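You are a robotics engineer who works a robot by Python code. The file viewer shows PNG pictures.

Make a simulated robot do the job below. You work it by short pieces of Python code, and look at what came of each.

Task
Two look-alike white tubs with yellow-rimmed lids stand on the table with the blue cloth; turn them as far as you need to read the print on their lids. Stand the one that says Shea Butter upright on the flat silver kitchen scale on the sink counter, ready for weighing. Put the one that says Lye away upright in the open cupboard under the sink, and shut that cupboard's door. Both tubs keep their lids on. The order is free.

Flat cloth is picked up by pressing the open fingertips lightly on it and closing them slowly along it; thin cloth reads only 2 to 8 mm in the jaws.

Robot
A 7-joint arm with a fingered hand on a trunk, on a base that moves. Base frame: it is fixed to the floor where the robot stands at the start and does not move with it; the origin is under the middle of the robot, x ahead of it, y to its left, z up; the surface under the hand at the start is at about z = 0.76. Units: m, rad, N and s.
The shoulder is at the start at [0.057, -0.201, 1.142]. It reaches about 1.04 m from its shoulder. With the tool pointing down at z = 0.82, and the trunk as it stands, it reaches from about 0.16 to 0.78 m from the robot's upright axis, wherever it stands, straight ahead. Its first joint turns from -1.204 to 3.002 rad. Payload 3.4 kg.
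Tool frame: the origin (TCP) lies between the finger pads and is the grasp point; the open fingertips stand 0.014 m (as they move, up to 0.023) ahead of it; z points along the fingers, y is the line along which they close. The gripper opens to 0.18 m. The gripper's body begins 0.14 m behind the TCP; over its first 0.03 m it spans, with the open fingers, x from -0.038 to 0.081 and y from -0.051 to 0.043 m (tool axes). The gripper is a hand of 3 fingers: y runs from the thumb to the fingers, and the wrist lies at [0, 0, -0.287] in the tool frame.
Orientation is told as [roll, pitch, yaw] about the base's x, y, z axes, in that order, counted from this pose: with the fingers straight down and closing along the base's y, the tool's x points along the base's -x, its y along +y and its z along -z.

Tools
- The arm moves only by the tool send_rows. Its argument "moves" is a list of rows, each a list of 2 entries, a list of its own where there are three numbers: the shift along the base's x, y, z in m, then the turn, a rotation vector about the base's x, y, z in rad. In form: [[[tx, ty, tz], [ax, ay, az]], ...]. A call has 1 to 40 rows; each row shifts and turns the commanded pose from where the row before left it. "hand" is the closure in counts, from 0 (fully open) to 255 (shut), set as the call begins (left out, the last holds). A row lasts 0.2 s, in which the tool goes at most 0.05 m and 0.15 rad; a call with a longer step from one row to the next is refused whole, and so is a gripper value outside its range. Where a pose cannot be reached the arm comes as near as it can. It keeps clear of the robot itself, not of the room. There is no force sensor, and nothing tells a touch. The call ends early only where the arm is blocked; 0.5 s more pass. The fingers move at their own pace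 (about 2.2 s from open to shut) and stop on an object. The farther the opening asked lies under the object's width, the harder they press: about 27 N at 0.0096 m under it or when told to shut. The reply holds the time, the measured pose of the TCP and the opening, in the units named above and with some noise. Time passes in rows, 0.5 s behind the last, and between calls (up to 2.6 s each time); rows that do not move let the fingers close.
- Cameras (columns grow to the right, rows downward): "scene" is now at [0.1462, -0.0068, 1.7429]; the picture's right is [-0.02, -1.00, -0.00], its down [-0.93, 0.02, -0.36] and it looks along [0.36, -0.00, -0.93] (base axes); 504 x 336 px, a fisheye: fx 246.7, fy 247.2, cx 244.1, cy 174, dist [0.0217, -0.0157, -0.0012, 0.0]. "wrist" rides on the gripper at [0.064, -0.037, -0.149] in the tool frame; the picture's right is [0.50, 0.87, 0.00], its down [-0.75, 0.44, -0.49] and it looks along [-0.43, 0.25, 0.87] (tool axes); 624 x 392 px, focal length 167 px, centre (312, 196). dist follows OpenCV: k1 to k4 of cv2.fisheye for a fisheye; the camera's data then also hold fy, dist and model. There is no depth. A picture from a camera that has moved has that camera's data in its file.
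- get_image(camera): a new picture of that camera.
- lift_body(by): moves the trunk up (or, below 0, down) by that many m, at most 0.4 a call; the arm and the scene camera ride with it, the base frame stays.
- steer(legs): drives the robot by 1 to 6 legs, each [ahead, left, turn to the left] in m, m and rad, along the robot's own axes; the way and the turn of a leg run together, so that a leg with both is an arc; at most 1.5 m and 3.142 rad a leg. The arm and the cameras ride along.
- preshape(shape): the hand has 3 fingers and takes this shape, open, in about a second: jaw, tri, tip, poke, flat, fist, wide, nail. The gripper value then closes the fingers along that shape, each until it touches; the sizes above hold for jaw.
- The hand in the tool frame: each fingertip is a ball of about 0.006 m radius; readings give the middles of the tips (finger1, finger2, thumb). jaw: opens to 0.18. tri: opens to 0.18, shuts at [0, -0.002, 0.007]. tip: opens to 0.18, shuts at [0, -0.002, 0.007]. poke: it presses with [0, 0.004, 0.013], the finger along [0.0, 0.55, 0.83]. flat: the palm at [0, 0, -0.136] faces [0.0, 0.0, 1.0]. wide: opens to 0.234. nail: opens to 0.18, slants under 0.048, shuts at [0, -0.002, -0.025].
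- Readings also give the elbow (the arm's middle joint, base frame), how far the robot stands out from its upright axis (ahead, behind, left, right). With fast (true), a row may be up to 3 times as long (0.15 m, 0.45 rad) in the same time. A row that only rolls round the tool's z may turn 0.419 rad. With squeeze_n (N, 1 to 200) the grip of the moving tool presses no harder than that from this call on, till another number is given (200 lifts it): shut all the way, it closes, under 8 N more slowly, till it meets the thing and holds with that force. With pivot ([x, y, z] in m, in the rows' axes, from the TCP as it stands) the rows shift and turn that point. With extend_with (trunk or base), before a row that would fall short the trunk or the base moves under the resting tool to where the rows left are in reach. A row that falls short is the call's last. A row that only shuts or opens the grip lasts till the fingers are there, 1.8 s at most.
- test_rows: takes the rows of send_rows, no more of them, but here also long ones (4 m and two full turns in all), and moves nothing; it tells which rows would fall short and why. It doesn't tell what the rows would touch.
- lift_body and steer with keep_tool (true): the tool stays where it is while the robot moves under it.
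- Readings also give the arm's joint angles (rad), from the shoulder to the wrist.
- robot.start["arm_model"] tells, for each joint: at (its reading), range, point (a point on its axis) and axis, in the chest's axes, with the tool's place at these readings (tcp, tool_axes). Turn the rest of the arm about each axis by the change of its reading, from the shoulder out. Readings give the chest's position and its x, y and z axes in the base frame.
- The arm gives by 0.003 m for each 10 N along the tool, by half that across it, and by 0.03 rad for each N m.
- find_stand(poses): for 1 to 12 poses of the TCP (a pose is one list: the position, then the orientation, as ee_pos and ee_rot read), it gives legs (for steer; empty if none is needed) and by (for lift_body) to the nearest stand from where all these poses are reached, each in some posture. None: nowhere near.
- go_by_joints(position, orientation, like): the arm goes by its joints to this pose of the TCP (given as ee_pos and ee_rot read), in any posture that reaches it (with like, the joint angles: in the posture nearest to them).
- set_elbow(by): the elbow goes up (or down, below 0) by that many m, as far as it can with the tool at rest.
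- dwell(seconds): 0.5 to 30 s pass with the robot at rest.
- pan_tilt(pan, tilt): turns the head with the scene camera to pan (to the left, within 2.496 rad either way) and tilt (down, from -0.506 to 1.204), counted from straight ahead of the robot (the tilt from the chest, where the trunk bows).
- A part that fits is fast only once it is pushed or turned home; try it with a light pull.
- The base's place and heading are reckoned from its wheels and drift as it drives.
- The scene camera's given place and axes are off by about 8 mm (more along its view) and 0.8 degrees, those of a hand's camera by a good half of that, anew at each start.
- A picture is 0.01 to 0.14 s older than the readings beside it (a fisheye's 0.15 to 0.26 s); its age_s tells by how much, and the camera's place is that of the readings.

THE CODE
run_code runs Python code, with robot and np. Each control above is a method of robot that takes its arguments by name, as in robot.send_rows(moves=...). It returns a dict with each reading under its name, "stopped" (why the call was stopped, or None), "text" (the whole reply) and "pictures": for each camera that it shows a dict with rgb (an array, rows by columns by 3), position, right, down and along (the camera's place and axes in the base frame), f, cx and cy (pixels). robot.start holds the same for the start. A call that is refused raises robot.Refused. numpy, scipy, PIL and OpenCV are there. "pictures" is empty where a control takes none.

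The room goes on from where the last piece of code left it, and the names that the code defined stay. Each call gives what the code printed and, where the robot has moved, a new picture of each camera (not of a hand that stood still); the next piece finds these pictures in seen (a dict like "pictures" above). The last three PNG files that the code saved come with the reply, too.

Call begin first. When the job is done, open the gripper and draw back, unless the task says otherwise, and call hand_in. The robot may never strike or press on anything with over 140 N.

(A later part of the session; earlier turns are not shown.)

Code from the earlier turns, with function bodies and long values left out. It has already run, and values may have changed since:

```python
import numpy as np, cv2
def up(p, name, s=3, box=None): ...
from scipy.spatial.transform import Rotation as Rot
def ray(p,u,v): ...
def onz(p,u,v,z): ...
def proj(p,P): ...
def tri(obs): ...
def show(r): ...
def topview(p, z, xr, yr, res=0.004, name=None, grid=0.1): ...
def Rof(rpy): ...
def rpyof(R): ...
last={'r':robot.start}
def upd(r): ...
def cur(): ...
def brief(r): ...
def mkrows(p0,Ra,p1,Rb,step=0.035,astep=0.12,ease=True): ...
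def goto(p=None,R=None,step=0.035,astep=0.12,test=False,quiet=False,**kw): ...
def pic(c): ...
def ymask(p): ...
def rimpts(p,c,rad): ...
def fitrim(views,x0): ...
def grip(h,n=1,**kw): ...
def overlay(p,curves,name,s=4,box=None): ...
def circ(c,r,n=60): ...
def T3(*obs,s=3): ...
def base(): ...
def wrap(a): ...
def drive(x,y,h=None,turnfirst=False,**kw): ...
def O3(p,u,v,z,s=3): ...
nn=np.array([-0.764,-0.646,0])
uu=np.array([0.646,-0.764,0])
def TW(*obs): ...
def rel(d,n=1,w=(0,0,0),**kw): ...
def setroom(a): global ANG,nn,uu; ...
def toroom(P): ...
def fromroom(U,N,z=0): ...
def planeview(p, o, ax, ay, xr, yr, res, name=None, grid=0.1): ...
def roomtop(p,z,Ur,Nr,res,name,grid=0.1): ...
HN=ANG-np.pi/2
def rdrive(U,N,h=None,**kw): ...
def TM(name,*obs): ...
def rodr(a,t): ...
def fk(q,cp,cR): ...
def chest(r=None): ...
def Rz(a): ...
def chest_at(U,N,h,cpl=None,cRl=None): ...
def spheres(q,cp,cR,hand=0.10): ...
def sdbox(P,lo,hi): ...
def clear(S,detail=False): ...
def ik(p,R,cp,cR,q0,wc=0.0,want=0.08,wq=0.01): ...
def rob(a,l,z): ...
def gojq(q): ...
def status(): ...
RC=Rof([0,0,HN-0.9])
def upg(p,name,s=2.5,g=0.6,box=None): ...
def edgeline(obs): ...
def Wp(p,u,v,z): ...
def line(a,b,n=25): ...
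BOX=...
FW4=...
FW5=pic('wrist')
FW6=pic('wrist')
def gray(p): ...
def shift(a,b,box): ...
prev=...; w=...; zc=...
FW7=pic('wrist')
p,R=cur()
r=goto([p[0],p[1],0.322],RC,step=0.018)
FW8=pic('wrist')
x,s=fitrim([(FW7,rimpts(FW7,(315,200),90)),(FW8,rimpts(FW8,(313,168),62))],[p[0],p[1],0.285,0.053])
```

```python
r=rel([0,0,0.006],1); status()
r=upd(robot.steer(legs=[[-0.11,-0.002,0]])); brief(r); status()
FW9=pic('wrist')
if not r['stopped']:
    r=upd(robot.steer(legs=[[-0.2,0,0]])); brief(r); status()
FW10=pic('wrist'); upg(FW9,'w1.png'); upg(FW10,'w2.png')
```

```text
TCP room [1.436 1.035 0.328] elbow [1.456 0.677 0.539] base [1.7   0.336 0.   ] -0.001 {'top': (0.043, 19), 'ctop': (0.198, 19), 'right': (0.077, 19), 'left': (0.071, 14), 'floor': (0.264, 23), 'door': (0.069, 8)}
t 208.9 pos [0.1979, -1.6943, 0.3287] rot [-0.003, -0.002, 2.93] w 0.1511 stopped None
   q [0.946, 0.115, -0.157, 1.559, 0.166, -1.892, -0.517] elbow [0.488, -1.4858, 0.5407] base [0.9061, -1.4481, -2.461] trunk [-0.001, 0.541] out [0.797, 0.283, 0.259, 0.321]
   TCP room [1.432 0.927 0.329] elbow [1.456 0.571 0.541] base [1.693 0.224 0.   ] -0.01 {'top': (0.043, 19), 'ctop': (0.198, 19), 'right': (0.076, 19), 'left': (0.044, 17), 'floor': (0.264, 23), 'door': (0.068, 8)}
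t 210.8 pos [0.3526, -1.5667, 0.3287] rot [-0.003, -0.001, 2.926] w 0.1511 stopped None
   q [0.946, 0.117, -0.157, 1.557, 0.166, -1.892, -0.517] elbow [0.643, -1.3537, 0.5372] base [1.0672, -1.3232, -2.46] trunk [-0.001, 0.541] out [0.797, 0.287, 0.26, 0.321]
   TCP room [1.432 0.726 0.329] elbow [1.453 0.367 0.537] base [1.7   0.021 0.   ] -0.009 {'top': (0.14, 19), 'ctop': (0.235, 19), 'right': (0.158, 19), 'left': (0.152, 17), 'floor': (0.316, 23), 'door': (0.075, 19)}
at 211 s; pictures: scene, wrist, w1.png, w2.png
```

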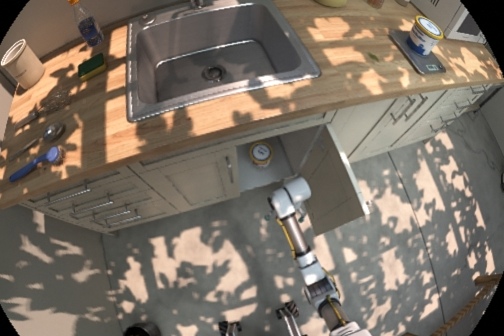

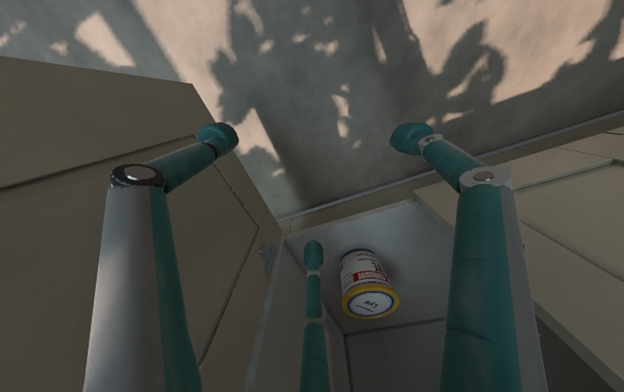

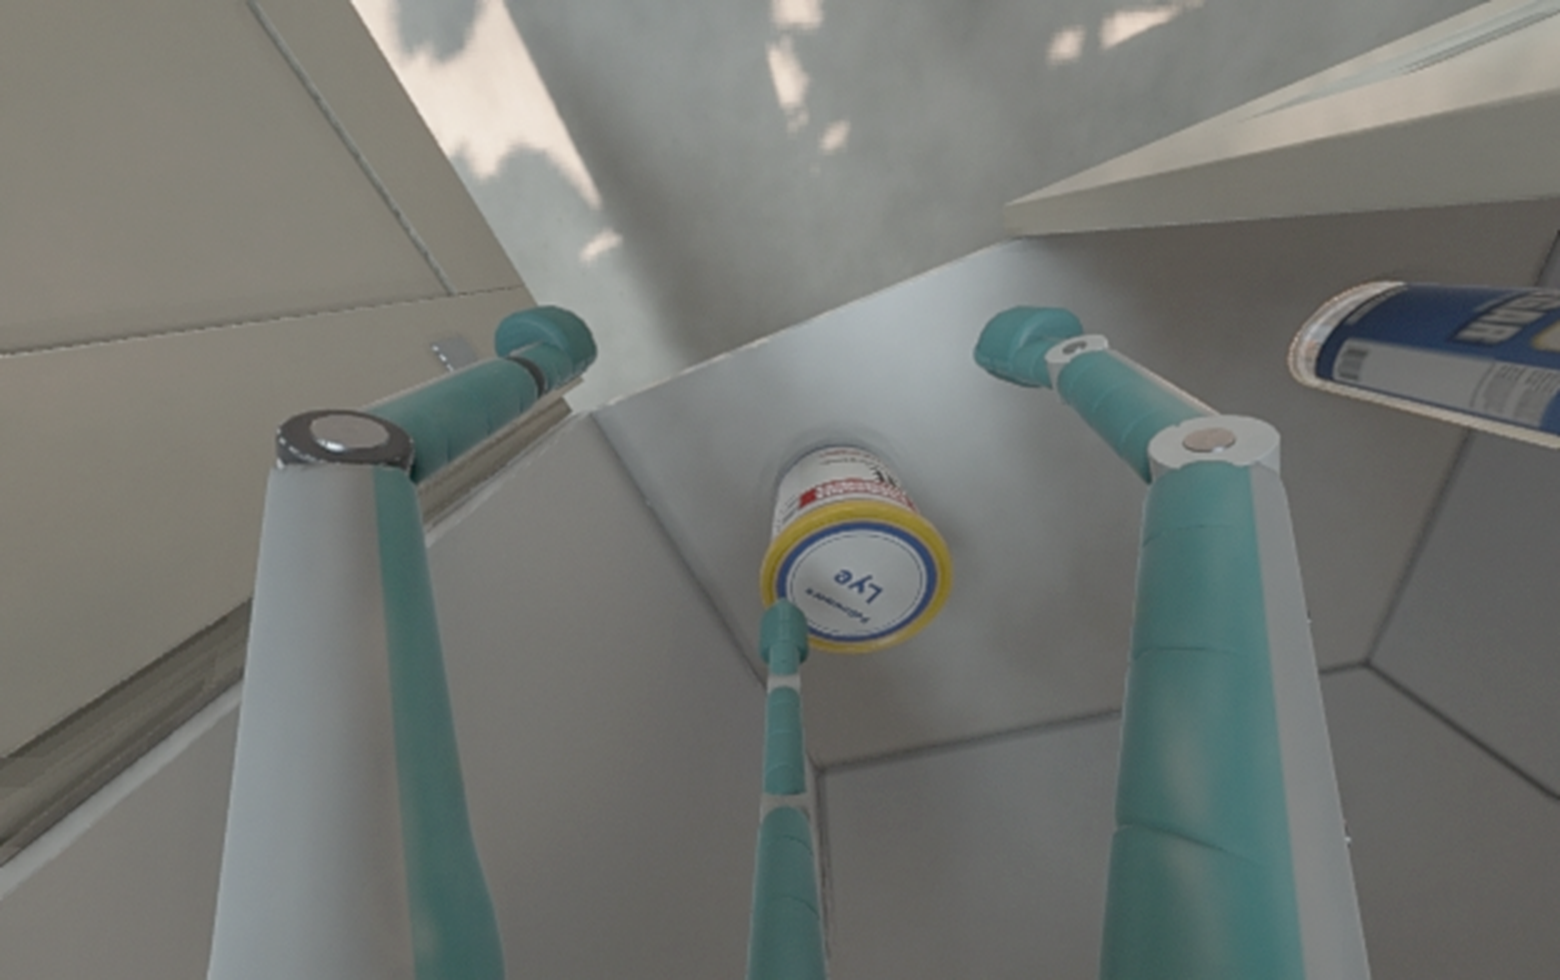

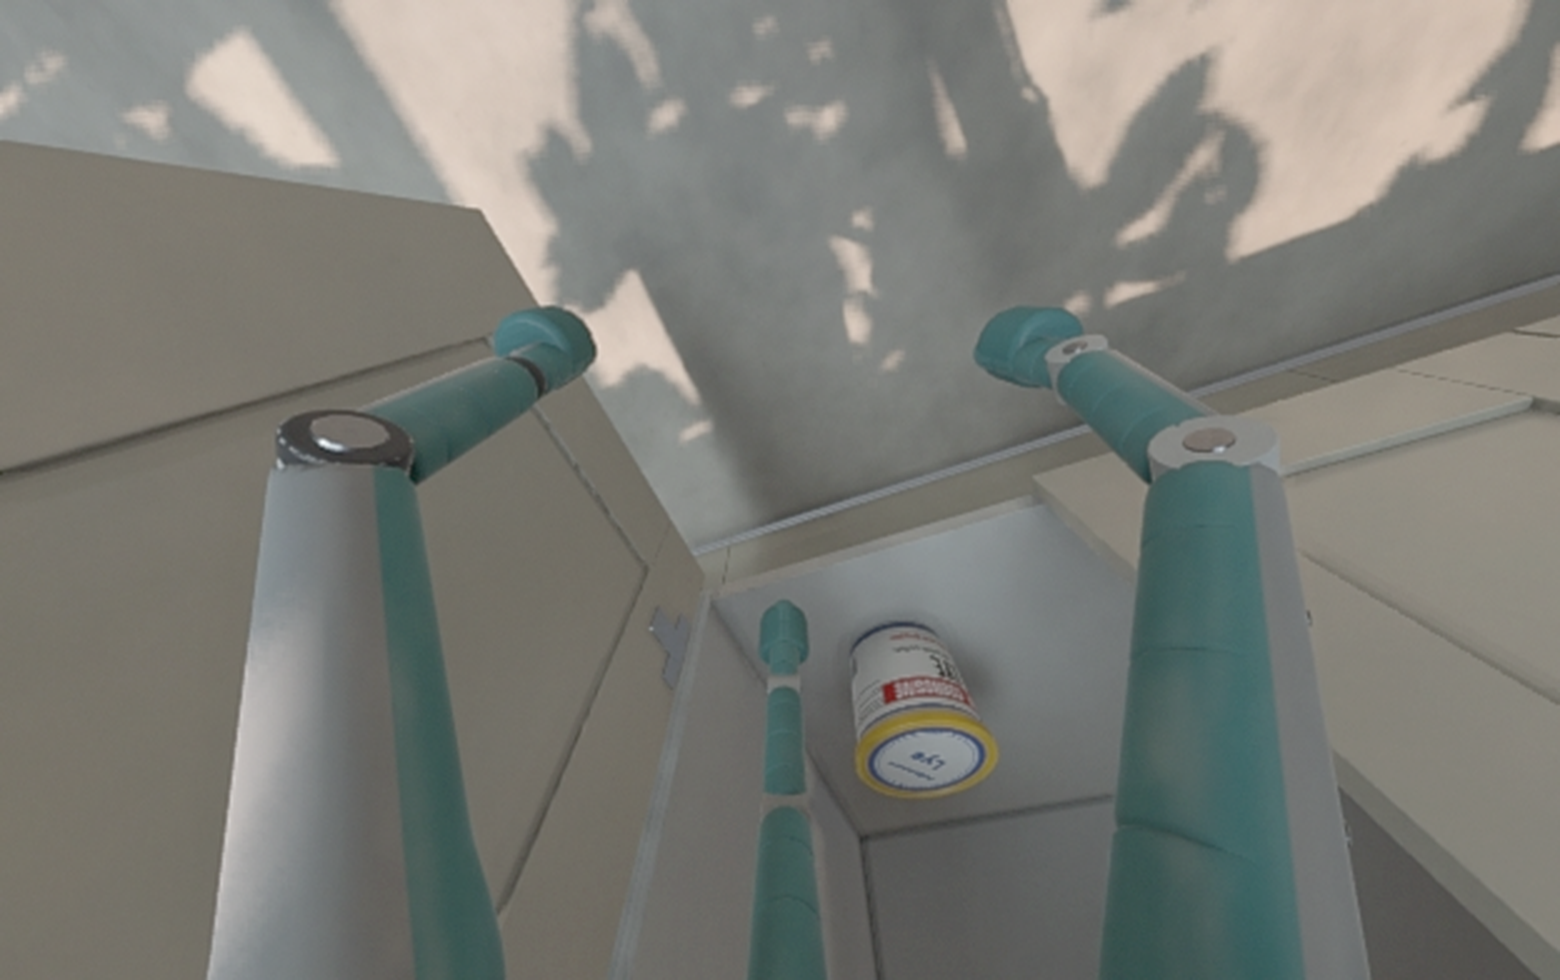

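```python
print('door ob',Wp(FW10,481,210,0.152),'ldoor',Wp(FW10,1031,477,0.151),'hb',Wp(FW10,705,572,0.155))
r=upd(robot.steer(legs=[[-0.28,0,0]])); brief(r); status()
r=grip(255,3,squeeze_n=15)
def Rpush(az,el,roll=0.0):
    # start from the tool-down pose RC (camera toward the robot), pitch the fingers forward, then swing left
    Rb=Rof([0,0,HN-np.pi/3+roll])
    return Rz(az)@Rot.from_rotvec(-uu*(np.pi/2-el)).as_matrix()@Rb
for az,el in [(0,0.5),(1.0,0.4)]:
    R=Rpush(az,el); print(np.round([R[:,2]@uu,R[:,2]@nn,R[2,2]],2),'cam',np.round(toroom(R@np.array([0.064,-0.037,0])),3))
HG=np.array([1.268,0.886])
def doorpt(th,rr,off,z):
    # th: opening angle (0 shut), off: distance out from outer face
    d=np.array([np.cos(th),-np.sin(th)]); n=np.array([-np.sin(th),-np.cos(th)])
    P=HG+rr*d+off*n; return fromroom(P[0],P[1],z)
q0=np.array(last['r']['joint angles'])
for (U,N,dh) in [(1.35,-0.02,0),(1.25,0.05,0.2),(1.3,0.08,0.0)]:
  for roll in [0,np.pi]:
    cp2,cR2=chest_at(U,N,HN+dh); q=np.array([0.8,0.5,-0.5,1.7,-1.0,-0.8,0.5]); print(U,N,dh,roll)
    for th in np.radians([100,90,70,45,20,0]):
        az=np.clip(th*0.62,0.1,1.0)
        q,e,ea=ik(doorpt(th,0.22,0.012,0.42),Rpush(az,0.45,roll),cp2,cR2,q)
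        _,_,pts,_=fk(q,cp2,cR2)
        print('  ',round(np.degrees(th)),np.round(q,2),round(e,3),round(ea,3),np.round(toroom(pts[3]),2))
```

```text
door ob [1.28955541 0.56226332 0.152     ] ldoor [1.60012756 0.89668866 0.151     ] hb [1.28843795 0.88373104 0.155     ]
t 212.8 pos [0.566, -1.3875, 0.3268] rot [-0.003, -0.001, 2.922] w 0.1511 stopped None
   q [0.946, 0.117, -0.157, 1.557, 0.166, -1.89, -0.517] elbow [0.8586, -1.1762, 0.5376] base [1.2781, -1.1519, -2.47] trunk [-0.001, 0.541] out [0.797, 0.273, 0.26, 0.321]
   TCP room [1.43  0.448 0.327] elbow [1.454 0.088 0.538] base [ 1.702 -0.251  0.   ] -0.019 {'top': (0.405, 19), 'ctop': (0.438, 19), 'right': (0.412, 19), 'left': (0.417, 17), 'floor': (0.512, 23), 'door': (0.119, 19)}
grip 0.0 [[0.0043, 0.004, 0.0069], [-0.0042, 0.0036, 0.0068], [-0.0001, -0.0017, 0.0055]] None
[ 0.    0.88 -0.48] cam [ 0.037 -0.031 -0.056]
[ 0.78  0.5  -0.39] cam [-0.001 -0.045 -0.059]
1.35 -0.02 0 0
   100 [ 0.88  1.03 -1.02  1.65 -0.54  0.34  0.74] 0.0 0.0 [0.83 0.24 0.68]
   90 [ 0.91  1.   -1.08  1.72 -0.58  0.21  0.79] 0.0 0.0 [0.84 0.25 0.67]
   70 [ 0.97  0.86 -1.25  1.85 -0.53 -0.27  0.79] 0.0 0.0 [0.88 0.27 0.64]
   45 [ 0.99  0.52 -1.27  1.76 -0.51 -0.71  0.75] 0.0 0.0 [0.99 0.31 0.57]
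   20 [ 1.07  0.18 -1.23  1.43 -0.57 -0.93  0.84] 0.0 0.0 [1.11 0.35 0.55]
   0 [ 1.19 -0.01 -1.21  1.09 -0.57 -0.9   0.93] 0.0 0.0 [1.18 0.39 0.58]
1.35 -0.02 0 3.141592653589793
   100 [ 1.88  1.05 -2.05  1.66 -2.65 -0.33  0.16] 0.0 0.0 [0.83 0.36 0.82]
   90 [ 1.76  1.04 -1.91  1.72 -2.58 -0.21  0.06] 0.0 0.0 [0.84 0.36 0.79]
   70 [ 1.13  0.9  -1.14  1.89 -2.81  0.29  0.08] 0.0 0.0 [0.87 0.31 0.67]
   45 [ 0.55  0.11 -0.31  1.8  -2.81  0.63 -0.78] 0.0 0.0 [1.12 0.18 0.5 ]
   20 [ 0.59 -0.35 -0.04  1.47 -2.81  0.37 -1.22] 0.016 0.13 [1.29 0.2  0.53]
   0 [ 0.82 -0.35  0.    1.13 -2.81  0.18 -1.17] 0.026 0.202 [1.28 0.28 0.54]
1.25 0.05 0.2 0
   100 [ 0.26  1.03 -0.54  1.94 -0.64  0.11  0.71] 0.0 0.0 [0.77 0.29 0.68]
   90 [ 0.37  1.   -0.7   1.98 -0.66 -0.03  0.73] 0.0 0.0 [0.78 0.31 0.66]
   70 [ 0.5   0.78 -0.91  2.04 -0.61 -0.48  0.61] 0.0 0.0 [0.84 0.31 0.6 ]
   45 [ 0.61  0.38 -0.96  1.88 -0.69 -0.82  0.57] 0.0 0.0 [0.98 0.32 0.52]
   20 [ 0.77  0.06 -0.93  1.52 -0.82 -0.99  0.7 ] 0.0 0.0 [1.11 0.36 0.51]
   0 [ 0.94 -0.07 -0.89  1.23 -0.83 -1.    0.8 ] 0.0 0.0 [1.17 0.41 0.54]
1.25 0.05 0.2 3.141592653589793
   100 [ 1.03  1.29 -1.25  1.92 -2.38 -0.15 -0.33] 0.0 0.0 [0.75 0.41 0.77]
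   90 [ 0.74  1.17 -0.9   1.96 -2.38  0.01 -0.42] 0.0 0.0 [0.76 0.38 0.72]
   70 [ 0.4   0.7  -0.44  2.09 -2.81  0.46 -0.31] 0.0 0.0 [0.85 0.29 0.58]
   45 [ 0.23 -0.31 -0.03  1.94 -2.81  0.58 -1.24] 0.0 0.0 [1.19 0.15 0.53]
   20 [ 0.42 -0.35 -0.02  1.61 -2.81  0.26 -1.18] 0.026 0.196 [1.22 0.21 0.53]
   0 [ 0.64 -0.35  0.05  1.33 -2.81  0.12 -1.15] 0.036 0.268 [1.23 0.29 0.53]
1.3 0.08 0.0 0
   100 [ 0.61  1.07 -0.93  1.93 -0.57  0.13  0.65] 0.0 0.0 [0.78 0.29 0.68]
   90 [ 0.68  1.03 -1.05  1.97 -0.59 -0.01  0.67] 0.0 0.0 [0.79 0.3  0.67]
   70 [ 0.69  0.79 -1.17  2.04 -0.59 -0.45  0.61] 0.0 0.0 [0.85 0.31 0.6 ]
   45 [ 0.71  0.4  -1.18  1.88 -0.68 -0.81  0.59] 0.0 0.0 [0.98 0.32 0.53]
   20 [ 0.8   0.05 -1.14  1.54 -0.8  -1.    0.71] 0.0 0.0 [1.11 0.36 0.51]
   0 [ 0.94 -0.11 -1.09  1.25 -0.8  -1.    0.81] 0.0 0.0 [1.17 0.41 0.54]
1.3 0.08 0.0 3.141592653589793
   100 [ 1.51  1.17 -1.74  1.91 -2.48 -0.15 -0.22] 0.0 0.0 [0.76 0.4  0.78]
   90 [ 1.22  1.12 -1.41  1.96 -2.47 -0.01 -0.31] 0.0 0.0 [0.77 0.38 0.73]
   70 [ 0.61  0.75 -0.73  2.09 -2.81  0.44 -0.27] 0.0 0.0 [0.85 0.29 0.59]
   45 [ 0.2  -0.2  -0.23  1.94 -2.81  0.59 -1.19] 0.0 0.0 [1.18 0.15 0.53]
   20 [ 0.33 -0.35 -0.19  1.62 -2.81  0.27 -1.23] 0.023 0.172 [1.24 0.2  0.53]
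   0 [ 0.55 -0.35 -0.16  1.36 -2.81  0.15 -1.15] 0.034 0.26 [1.24 0.28 0.53]
at 220 s; pictures: scene, wrist
```

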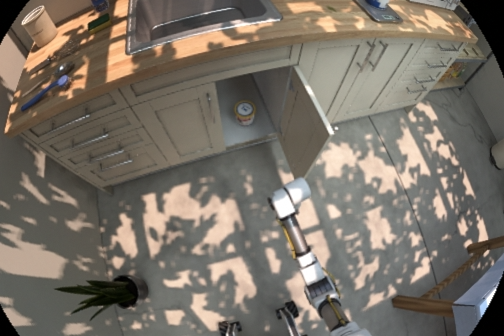

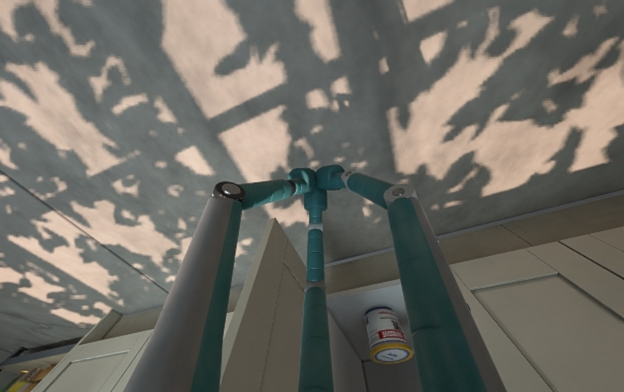

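```python
def azf(th): return np.clip(0.15+th*0.48,0.15,0.9)
for (U,N,dh) in [(1.25,0.05,0.2),(1.2,0.1,0.3),(1.15,0.15,0.4),(1.22,0.12,0.1)]:
    cp2,cR2=chest_at(U,N,HN+dh); q=np.array([0.5,0.4,-0.3,1.9,-0.6,-0.6,0.5]); print(U,N,dh)
    for th in np.radians([105,90,70,45,20,0]):
        q,e,ea=ik(doorpt(th,0.22,0.012,0.42),Rpush(azf(th),0.5),cp2,cR2,q)
        _,_,pts,_=fk(q,cp2,cR2)
        print('  ',round(np.degrees(th)),np.round(q,2),round(e,3),round(ea,3),np.round(toroom(pts[3]),2),np.round(toroom(pts[5]),2))
G1=pic('scene'); roomtop(G1,0.0,(0.4,2.4),(-0.8,1.2),0.0025,'t1.png',0.2)
```

```text
1.25 0.05 0.2
   105 [ 0.22  1.07 -0.55  2.03 -0.45 -0.06  0.57] 0.0 0.0 [0.76 0.29 0.69] [1.   0.52 0.56]
   90 [ 0.38  1.01 -0.76  2.08 -0.43 -0.22  0.52] 0.0 0.0 [0.78 0.31 0.66] [1.06 0.51 0.56]
   70 [ 0.49  0.75 -0.89  2.1  -0.46 -0.57  0.45] 0.0 0.0 [0.85 0.31 0.59] [1.16 0.49 0.56]
   45 [ 0.62  0.38 -0.94  1.92 -0.56 -0.84  0.44] 0.0 0.0 [0.98 0.32 0.52] [1.29 0.5  0.56]
   20 [ 0.78  0.1  -0.92  1.6  -0.66 -0.96  0.55] 0.0 0.0 [1.1  0.36 0.51] [1.39 0.56 0.56]
   0 [ 0.94 -0.05 -0.87  1.29 -0.73 -0.99  0.69] 0.0 0.0 [1.17 0.41 0.54] [1.45 0.62 0.56]
1.2 0.1 0.3
   105 [-0.07  0.93 -0.36  2.14 -0.54 -0.15  0.5 ] 0.0 0.0 [0.74 0.31 0.68] [1.   0.52 0.56]
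   90 [ 0.1   0.88 -0.58  2.18 -0.52 -0.31  0.45] 0.0 0.0 [0.76 0.33 0.65] [1.06 0.51 0.56]
   70 [ 0.26  0.59 -0.76  2.16 -0.58 -0.62  0.36] 0.0 0.0 [0.85 0.31 0.57] [1.16 0.49 0.56]
   45 [ 0.42  0.23 -0.82  1.95 -0.71 -0.84  0.36] 0.0 0.0 [0.99 0.31 0.51] [1.29 0.5  0.56]
   20 [ 0.61 -0.02 -0.78  1.64 -0.84 -0.95  0.48] 0.0 0.0 [1.1  0.36 0.5 ] [1.39 0.56 0.56]
   0 [ 0.79 -0.14 -0.72  1.35 -0.9  -1.    0.64] 0.0 0.0 [1.17 0.41 0.52] [1.45 0.62 0.56]
1.15 0.15 0.4
   105 [-0.25  0.75 -0.3   2.22 -0.65 -0.2   0.45] 0.0 0.0 [0.73 0.32 0.67] [1.   0.52 0.56]
   90 [-0.09  0.71 -0.51  2.23 -0.65 -0.37  0.38] 0.0 0.0 [0.75 0.33 0.63] [1.06 0.51 0.56]
   70 [ 0.08  0.41 -0.68  2.17 -0.73 -0.63  0.3 ] 0.0 0.0 [0.85 0.31 0.56] [1.16 0.49 0.56]
   45 [ 0.26  0.07 -0.73  1.95 -0.89 -0.8   0.32] 0.0 0.0 [0.99 0.3  0.52] [1.29 0.5  0.56]
   20 [ 0.48 -0.16 -0.67  1.64 -1.02 -0.91  0.47] 0.0 0.0 [1.11 0.35 0.51] [1.39 0.56 0.56]
   0 [ 0.68 -0.26 -0.59  1.38 -1.08 -0.98  0.63] 0.0 0.0 [1.17 0.41 0.52] [1.45 0.62 0.56]
1.22 0.12 0.1
   105 [ 0.32  1.   -0.8   2.15 -0.46 -0.22  0.44] 0.0 0.0 [0.73 0.31 0.66] [1.   0.52 0.56]
   90 [ 0.43  0.9  -0.96  2.18 -0.44 -0.38  0.36] 0.0 0.0 [0.76 0.33 0.63] [1.06 0.51 0.56]
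   70 [ 0.46  0.59 -1.03  2.13 -0.55 -0.66  0.33] 0.0 0.0 [0.85 0.31 0.55] [1.16 0.49 0.56]
   45 [ 0.53  0.22 -1.05  1.9  -0.7  -0.87  0.37] 0.0 0.0 [0.98 0.32 0.51] [1.29 0.5  0.56]
   20 [ 0.67 -0.06 -1.01  1.56 -0.83 -0.96  0.52] 0.0 0.0 [1.1  0.36 0.51] [1.39 0.56 0.56]
   0 [ 0.83 -0.22 -0.94  1.26 -0.89 -1.01  0.69] 0.0 0.0 [1.16 0.42 0.53] [1.45 0.62 0.56]
at 220 s; pictures: t1.png
```

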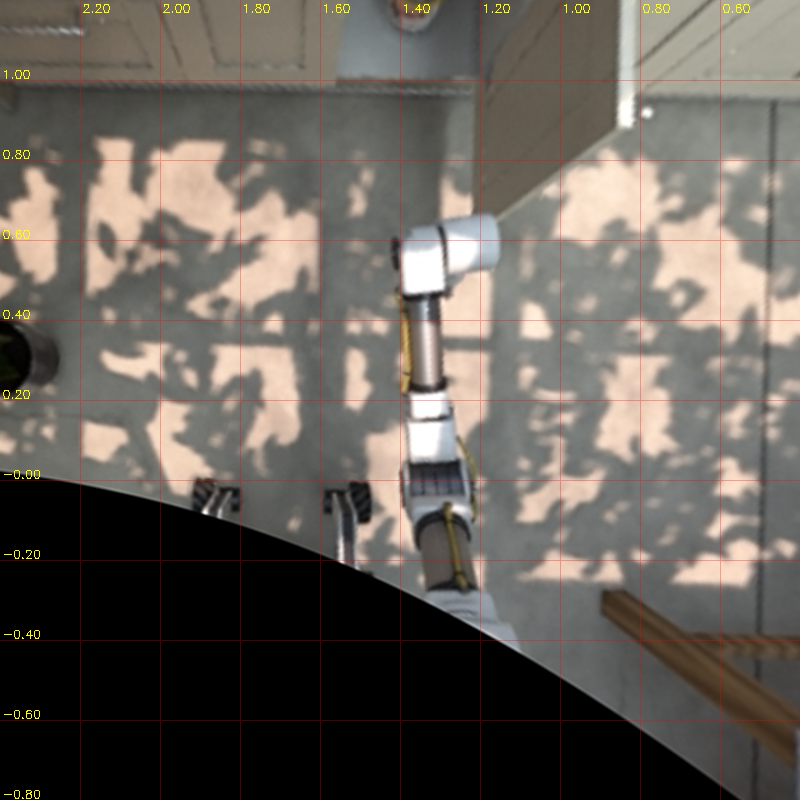

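```python
BOX['table']=([-0.0,-2.2,0.62],[0.96,-0.19,0.77]); BOX['front']=([0,0.855,0.1],[1.25,0.92,0.9])
b=base(); B=toroom([b[0],b[1],0])
P1=fromroom(B[0]-0.24,B[1]+0.54,0.40); R1=Rpush(0.2,0.9)
t=goto(P1,R1,test=True)
r=goto(P1,R1); status()
cp,cR=chest(); q=np.array(r['joint angles'])
for U,N in [(1.70,-0.08),(1.5,-0.08),(1.36,-0.08),(1.31,0.02),(1.26,0.12)]:
    print(U,N,{k:(float(v[0]),v[1]) for k,v in clear(spheres(q,cp+(U-B[0])*uu+(N-B[1])*nn,cR),True).items() if v[0]<0.25})
```

```text
every row is in reach
fingertips at the last pose, as now bent (base frame): [[0.709, -1.319, 0.397], [0.702, -1.317, 0.399], [0.706, -1.312, 0.395]]
t 221.5 pos [0.7085, -1.3112, 0.4031] rot [0.605, -0.311, 2.886] w 0.0 stopped None
   q [0.072, 0.047, -0.021, 2.47, 0.141, -1.29, -0.681] elbow [1.1264, -0.9938, 0.5324] base [1.2778, -1.1521, -2.47] trunk [-0.001, 0.541] out [0.582, 0.273, 0.26, 0.31]
   TCP room [1.462 0.289 0.403] elbow [ 1.484 -0.235  0.532] base [ 1.702 -0.251  0.   ] -0.019 {'top': (0.679, 23), 'ctop': (0.71, 23), 'right': (0.67, 23), 'left': (0.669, 23), 'floor': (0.75, 23), 'door': (0.352, 23), 'table': (0.429, 8), 'front': (0.638, 23)}
1.7 -0.08 {'door': (0.203, 23)}
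1.5 -0.08 {'door': (0.148, 23)}
1.36 -0.08 {'door': (0.183, 23), 'table': (0.143, 8)}
1.31 0.02 {'door': (0.149, 23), 'table': (0.191, 8)}
1.26 0.12 {'door': (0.14, 17), 'front': (0.239, 23)}
at 222 s; pictures: scene, wrist
```

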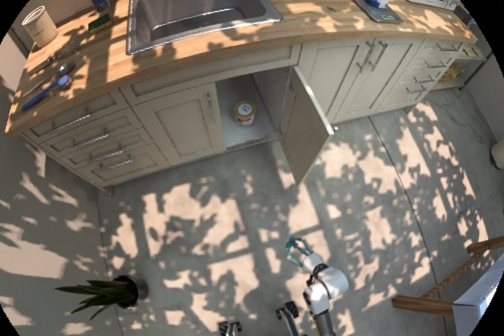

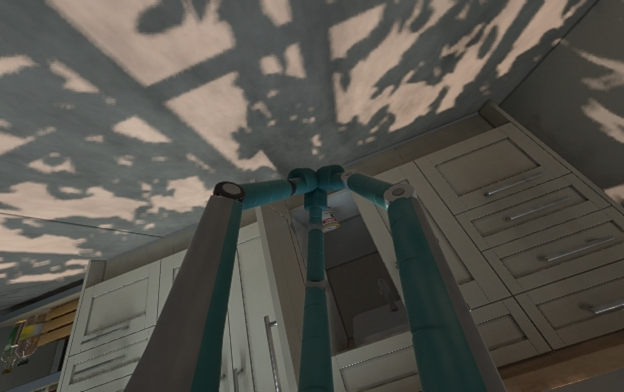

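```python
r=rdrive(1.38,-0.08); status()
r=rdrive(1.27,0.12); status()
r=upd(robot.pan_tilt(pan=0.0,tilt=1.1))
G2=pic('scene'); GW2=pic('wrist'); up(G2,'s1.png',3); upg(GW2,'w1.png',g=0.75)
```

```text
t 224.8 pos [0.3704, -1.1708, 0.4031] rot [0.601, -0.314, 2.891] w 0.0 stopped None
   q [0.07, 0.045, -0.024, 2.471, 0.134, -1.288, -0.681] elbow [0.7838, -0.8517, 0.5342] base [0.9402, -1.0061, -2.462] trunk [-0.001, 0.541] out [0.582, 0.283, 0.258, 0.308]
   room [ 1.374 -0.084  0.   ] dh -0.011
   TCP room [1.138 0.46  0.403] elbow [ 1.156 -0.061  0.534] base [ 1.374 -0.084  0.   ] -0.011 {'top': (0.514, 23), 'ctop': (0.562, 23), 'right': (0.48, 23), 'left': (0.664, 23), 'floor': (0.6, 23), 'door': (0.172, 23), 'table': (0.156, 8), 'front': (0.438, 23)}
t 227.1 pos [0.1435, -1.2154, 0.4021] rot [0.604, -0.311, 2.891] w 0.0 stopped None
   q [0.07, 0.047, -0.023, 2.47, 0.136, -1.288, -0.681] elbow [0.557, -0.8979, 0.5364] base [0.7113, -1.0528, -2.458] trunk [-0.001, 0.541] out [0.582, 0.287, 0.264, 0.312]
   room [1.265 0.123 0.   ] dh -0.007
   TCP room [1.028 0.664 0.402] elbow [1.047 0.143 0.536] base [1.265 0.123 0.   ] -0.007 {'top': (0.33, 23), 'ctop': (0.398, 19), 'right': (0.276, 23), 'left': (0.624, 23), 'floor': (0.441, 23), 'door': (0.131, 17), 'table': (0.277, 8), 'front': (0.234, 23)}
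at 228 s; pictures: scene, wrist, s1.png, w1.png
```

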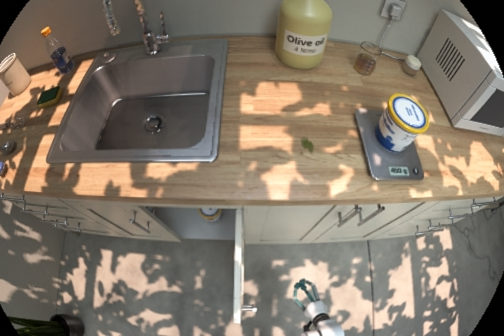

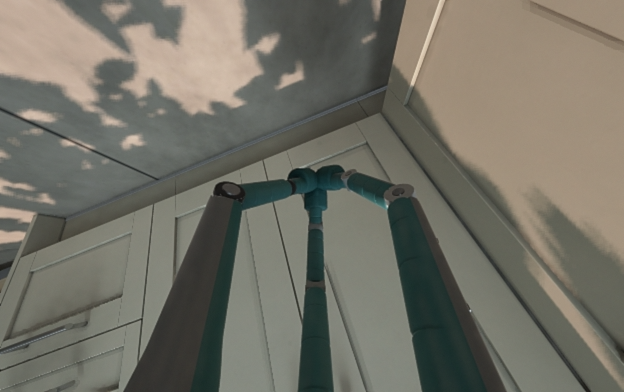

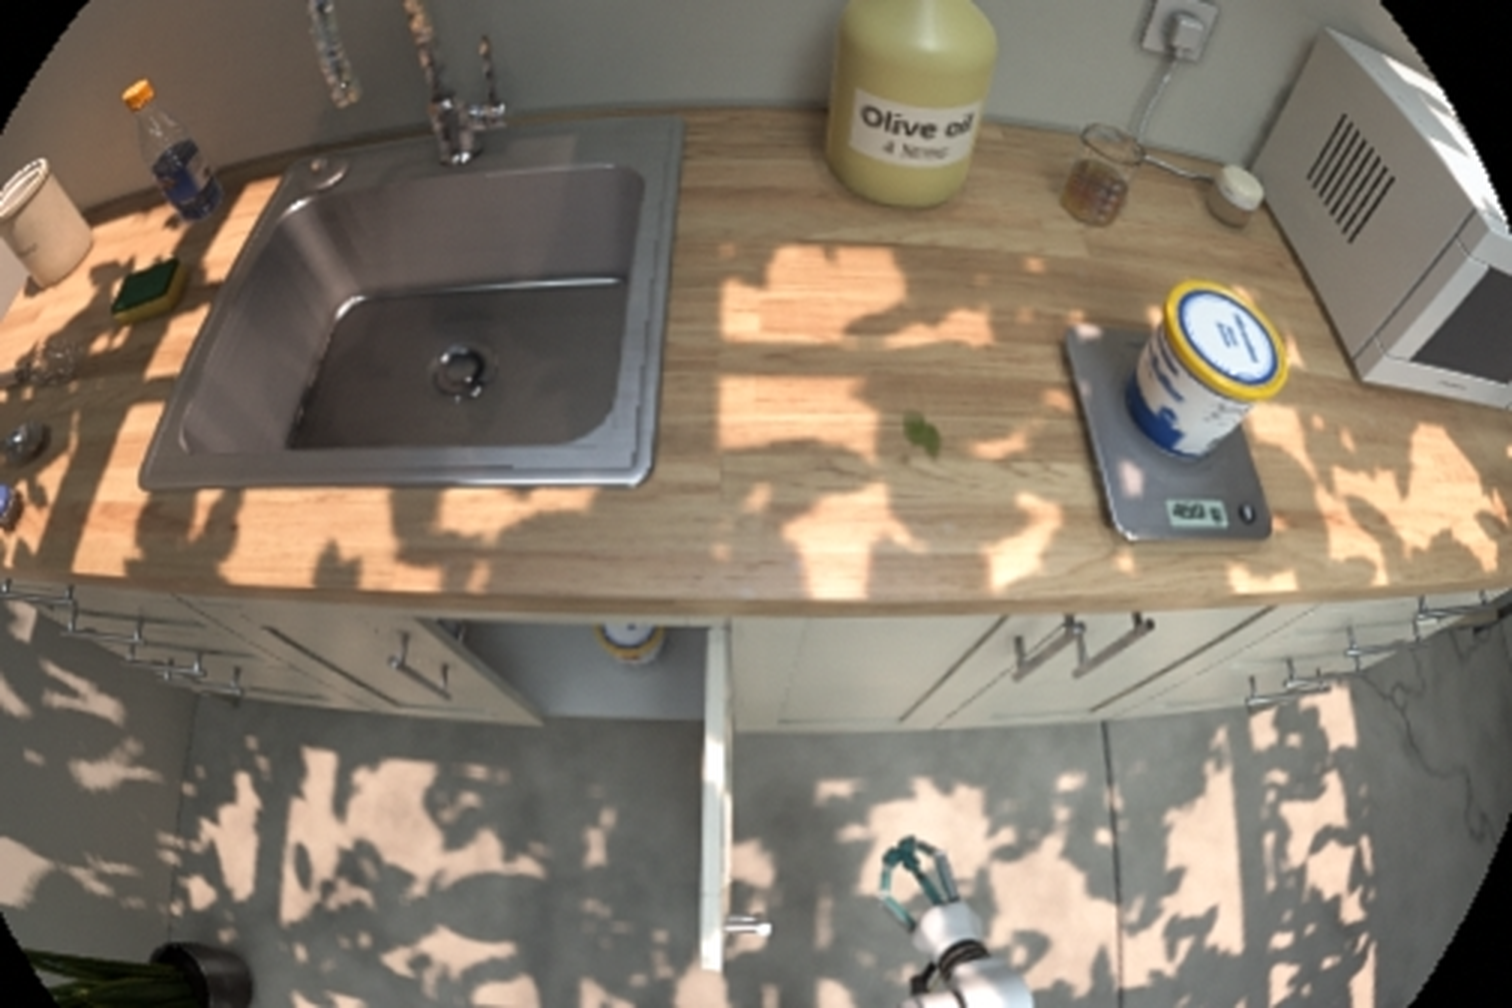

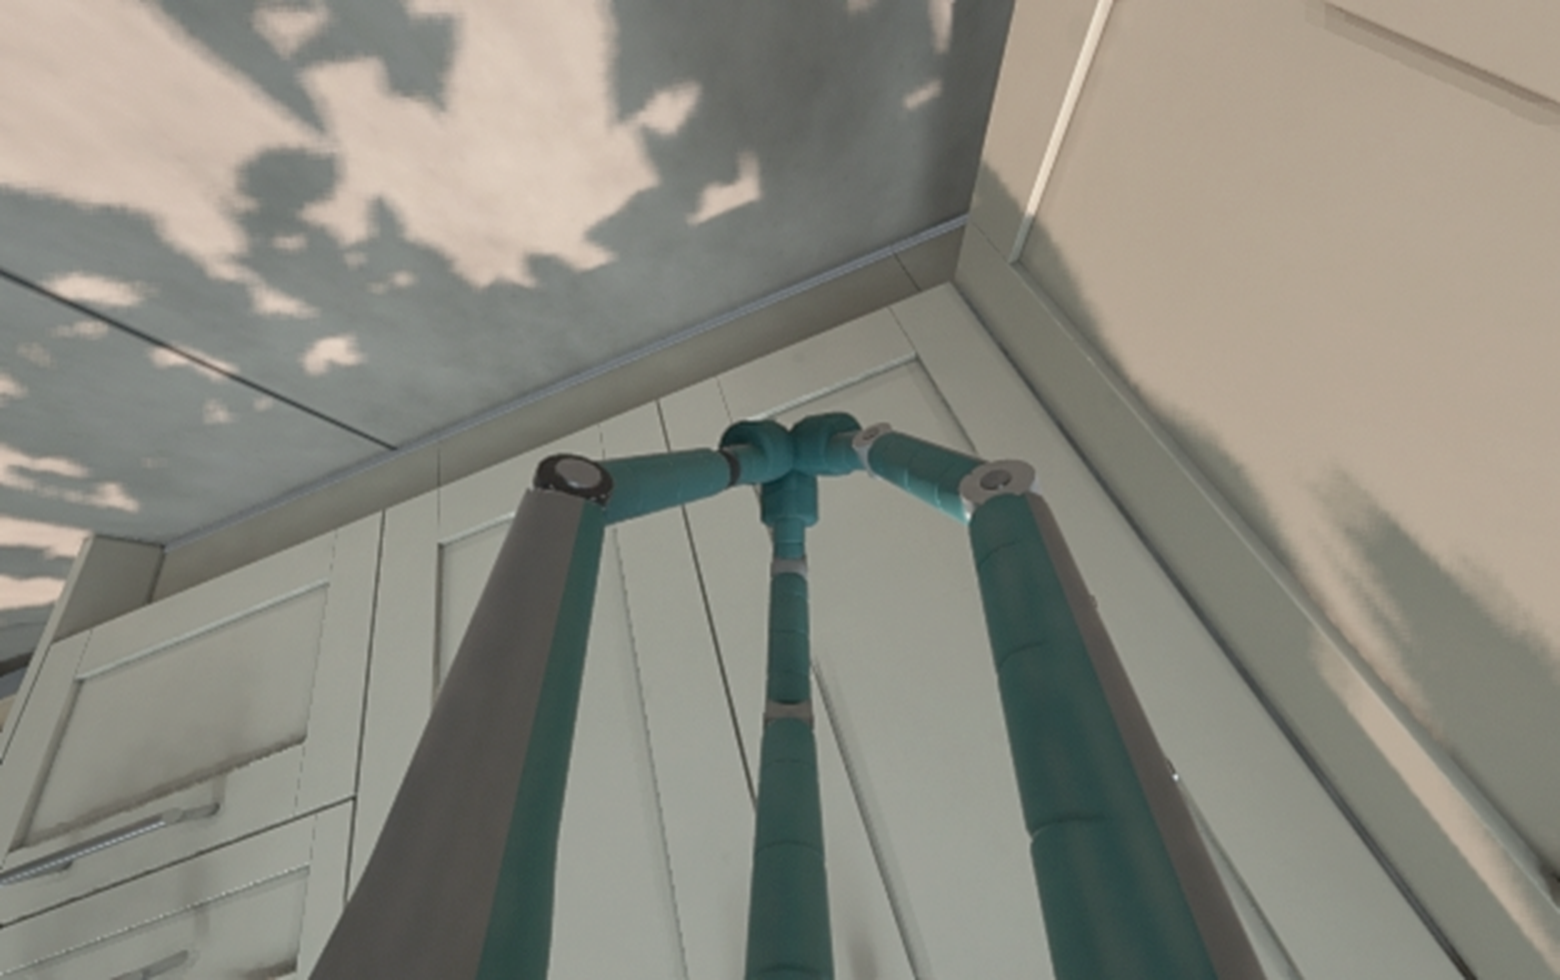

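```python
print('hinge',Wp(GW2,950,281,0.151),Wp(GW2,660,400,0.151),Wp(GW2,385,511,0.151),'door bottom',Wp(GW2,1015,0,0.151))
print('door tip',toroom(O3(G2,711,970,0.727)),toroom(O3(G2,716,625,0.727)))
PA=doorpt(np.pi/2,0.21,0.07,0.42); RA=Rpush(0.85,0.55)
t=goto(PA,RA,test=True)
if 'every row' in t['text']:
    r=goto(PA,RA,step=0.025,astep=0.08); status()
    G3=pic('scene'); GW3=pic('wrist'); up(G3,'s1.png',3); upg(GW3,'w1.png',g=0.75)
```

```text
hinge [1.26445278 0.88494449 0.151     ] [0.91880137 0.88000138 0.151     ] [0.57038441 0.8721807  0.151     ] door bottom [1.27209844 0.67298511 0.151     ]
door tip [1.27757694 0.56799031 0.727     ] [1.2706782  0.89649804 0.727     ]
every row is in reach
fingertips at the last pose, as now bent (base frame): [[0.247, -1.361, 0.418], [0.24, -1.363, 0.421], [0.24, -1.358, 0.416]]
t 231.1 pos [0.2411, -1.3511, 0.4194] rot [0.955, -0.438, -2.881] w 0.0 stopped None
   q [0.079, 0.319, -0.182, 2.388, 0.714, -0.929, -1.134] elbow [0.4883, -0.8289, 0.5504] base [0.7114, -1.053, -2.458] trunk [-0.001, 0.541] out [0.578, 0.287, 0.264, 0.387]
   TCP room [1.195 0.675 0.419] elbow [0.95  0.152 0.55 ] base [1.265 0.123 0.   ] -0.007 {'top': (0.328, 23), 'ctop': (0.413, 19), 'right': (0.259, 23), 'left': (0.537, 23), 'floor': (0.414, 23), 'door': (0.074, 23), 'table': (0.271, 7), 'front': (0.217, 23)}
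at 231 s; pictures: scene, wrist, s1.png, w1.png
```

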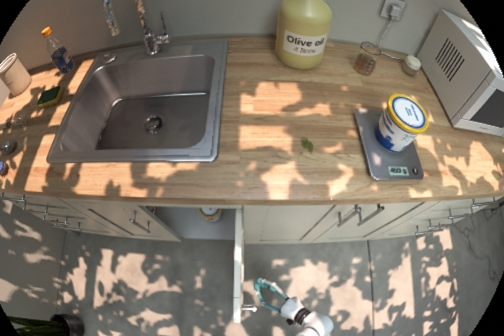

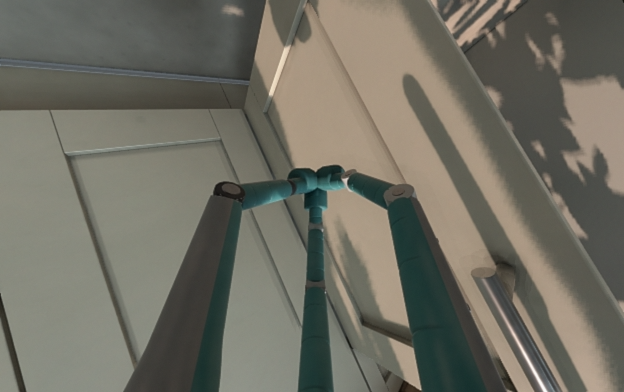

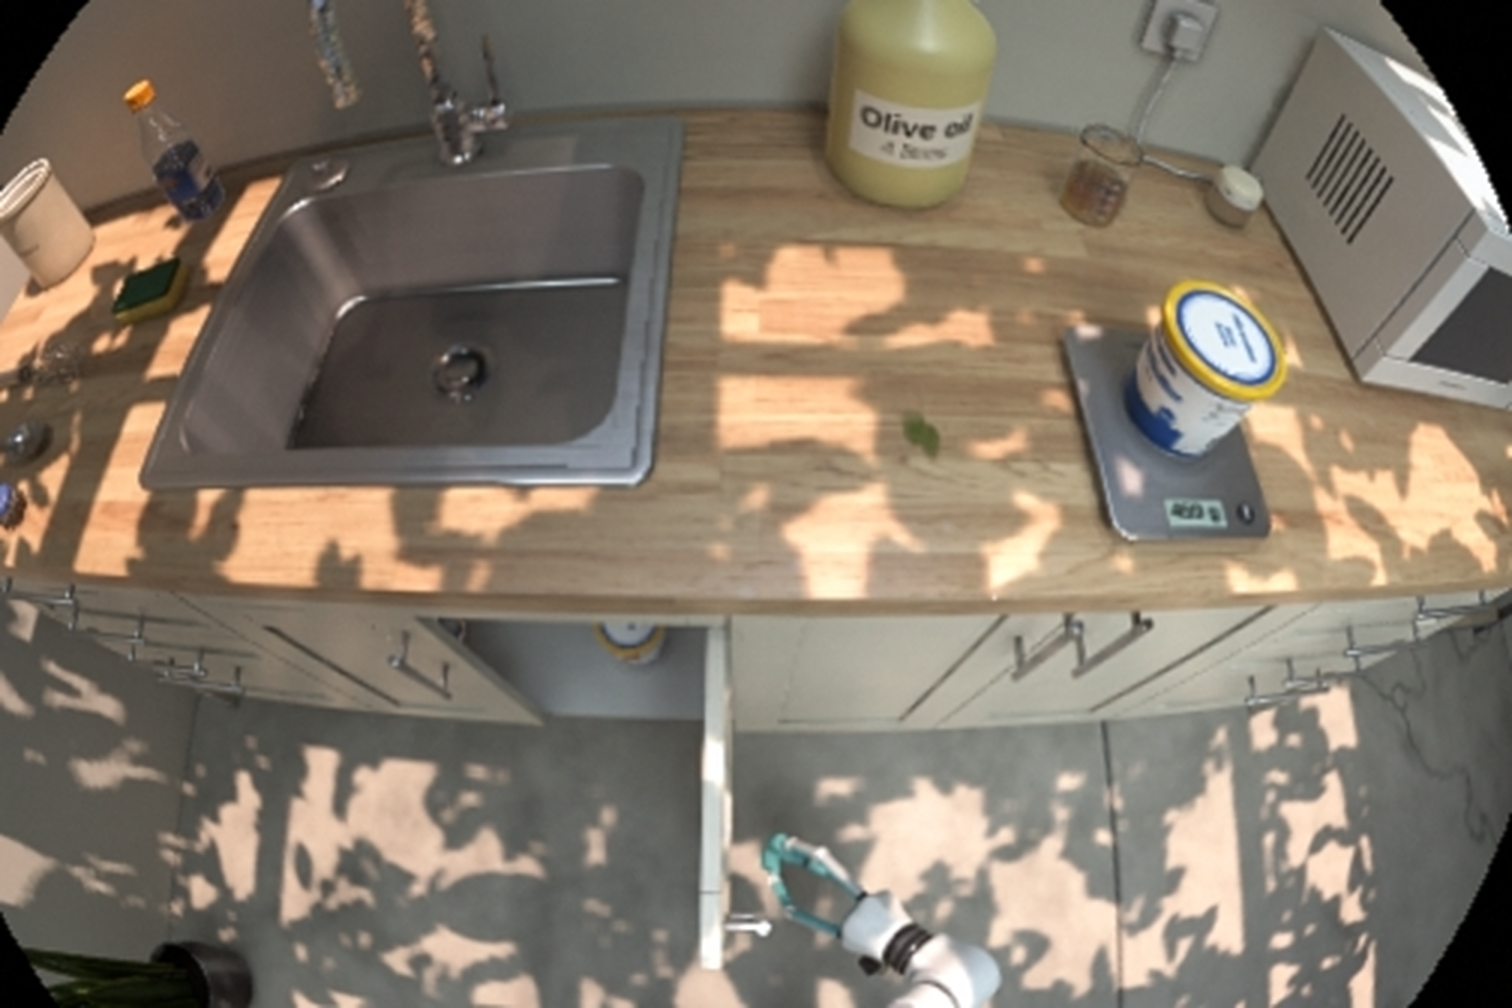

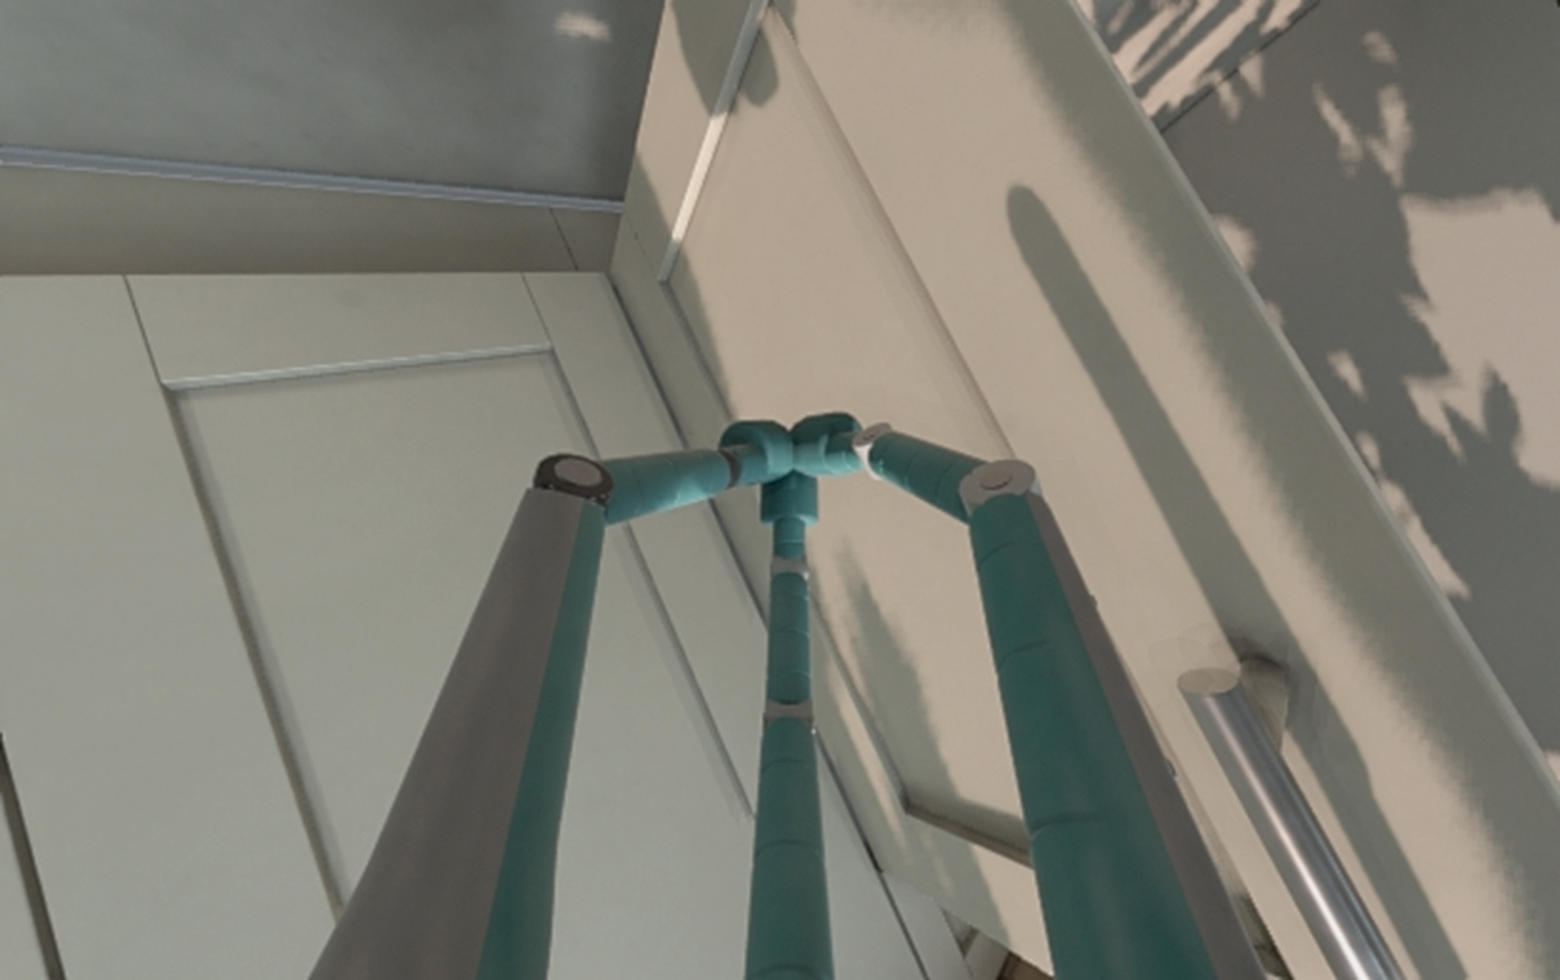

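```python
HG=np.array([1.267,0.885])
def path(poses,test=False,**kw):
    p0,Ra=cur(); rows=[]
    for p1,Rb in poses:
        rows.append([(p1-p0).tolist(),Rot.from_matrix(Rb@Ra.T).as_rotvec().tolist()]); p0,Ra=p1,Rb
    if test:
        t=robot.test_rows(moves=rows); print(t['text']); return t
    r=upd(robot.send_rows(moves=rows,**kw)); brief(r); return r
def azf(th): return float(np.clip(0.15+th*0.48,0.15,0.9))
ZP=0.40; RP=0.205
poses=[(doorpt(np.pi/2,RP,o,ZP+0.02*(o-0.012)/0.058),Rpush(0.88,0.52)) for o in [0.06,0.05,0.04,0.032,0.025,0.019,0.014]]
poses+=[(doorpt(th,RP,0.012,ZP),Rpush(azf(th),0.5)) for th in np.radians(np.r_[88.5,87,85,np.arange(83,44,-2.5),44.5])]
t=path(poses,test=True)
if 'every row' in t['text']:
    r=path(poses); status(); print(r['fingertips'])
    G4=pic('scene'); GW4=pic('wrist'); up(G4,'s1.png',3); upg(GW4,'w1.png',g=0.75)
```

```text
every row is in reach
fingertips at the last pose, as now bent (base frame): [[0.333, -1.561, 0.399], [0.326, -1.56, 0.402], [0.328, -1.557, 0.397]]
t 238.2 pos [0.3312, -1.5518, 0.4013] rot [1.006, -0.456, 3.056] w 0.0 stopped None
   q [0.213, -0.117, -0.705, 1.916, -0.436, -0.62, -0.403] elbow [0.576, -0.989, 0.5216] base [0.7114, -1.053, -2.458] trunk [-0.001, 0.541] out [0.626, 0.286, 0.264, 0.269]
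   TCP room [1.407 0.733 0.401] elbow [1.129 0.186 0.522] base [1.265 0.123 0.   ] -0.007 {'top': (0.32, 23), 'ctop': (0.421, 23), 'right': (0.235, 23), 'left': (0.329, 23), 'floor': (0.375, 23), 'door': (-0.026, 21), 'table': (0.349, 7), 'front': (0.206, 23)}
[[0.0043, 0.004, 0.0069], [-0.0042, 0.0036, 0.0068], [-0.0001, -0.0017, 0.0055]]
at 238 s; pictures: scene, wrist, s1.png, w1.png
```

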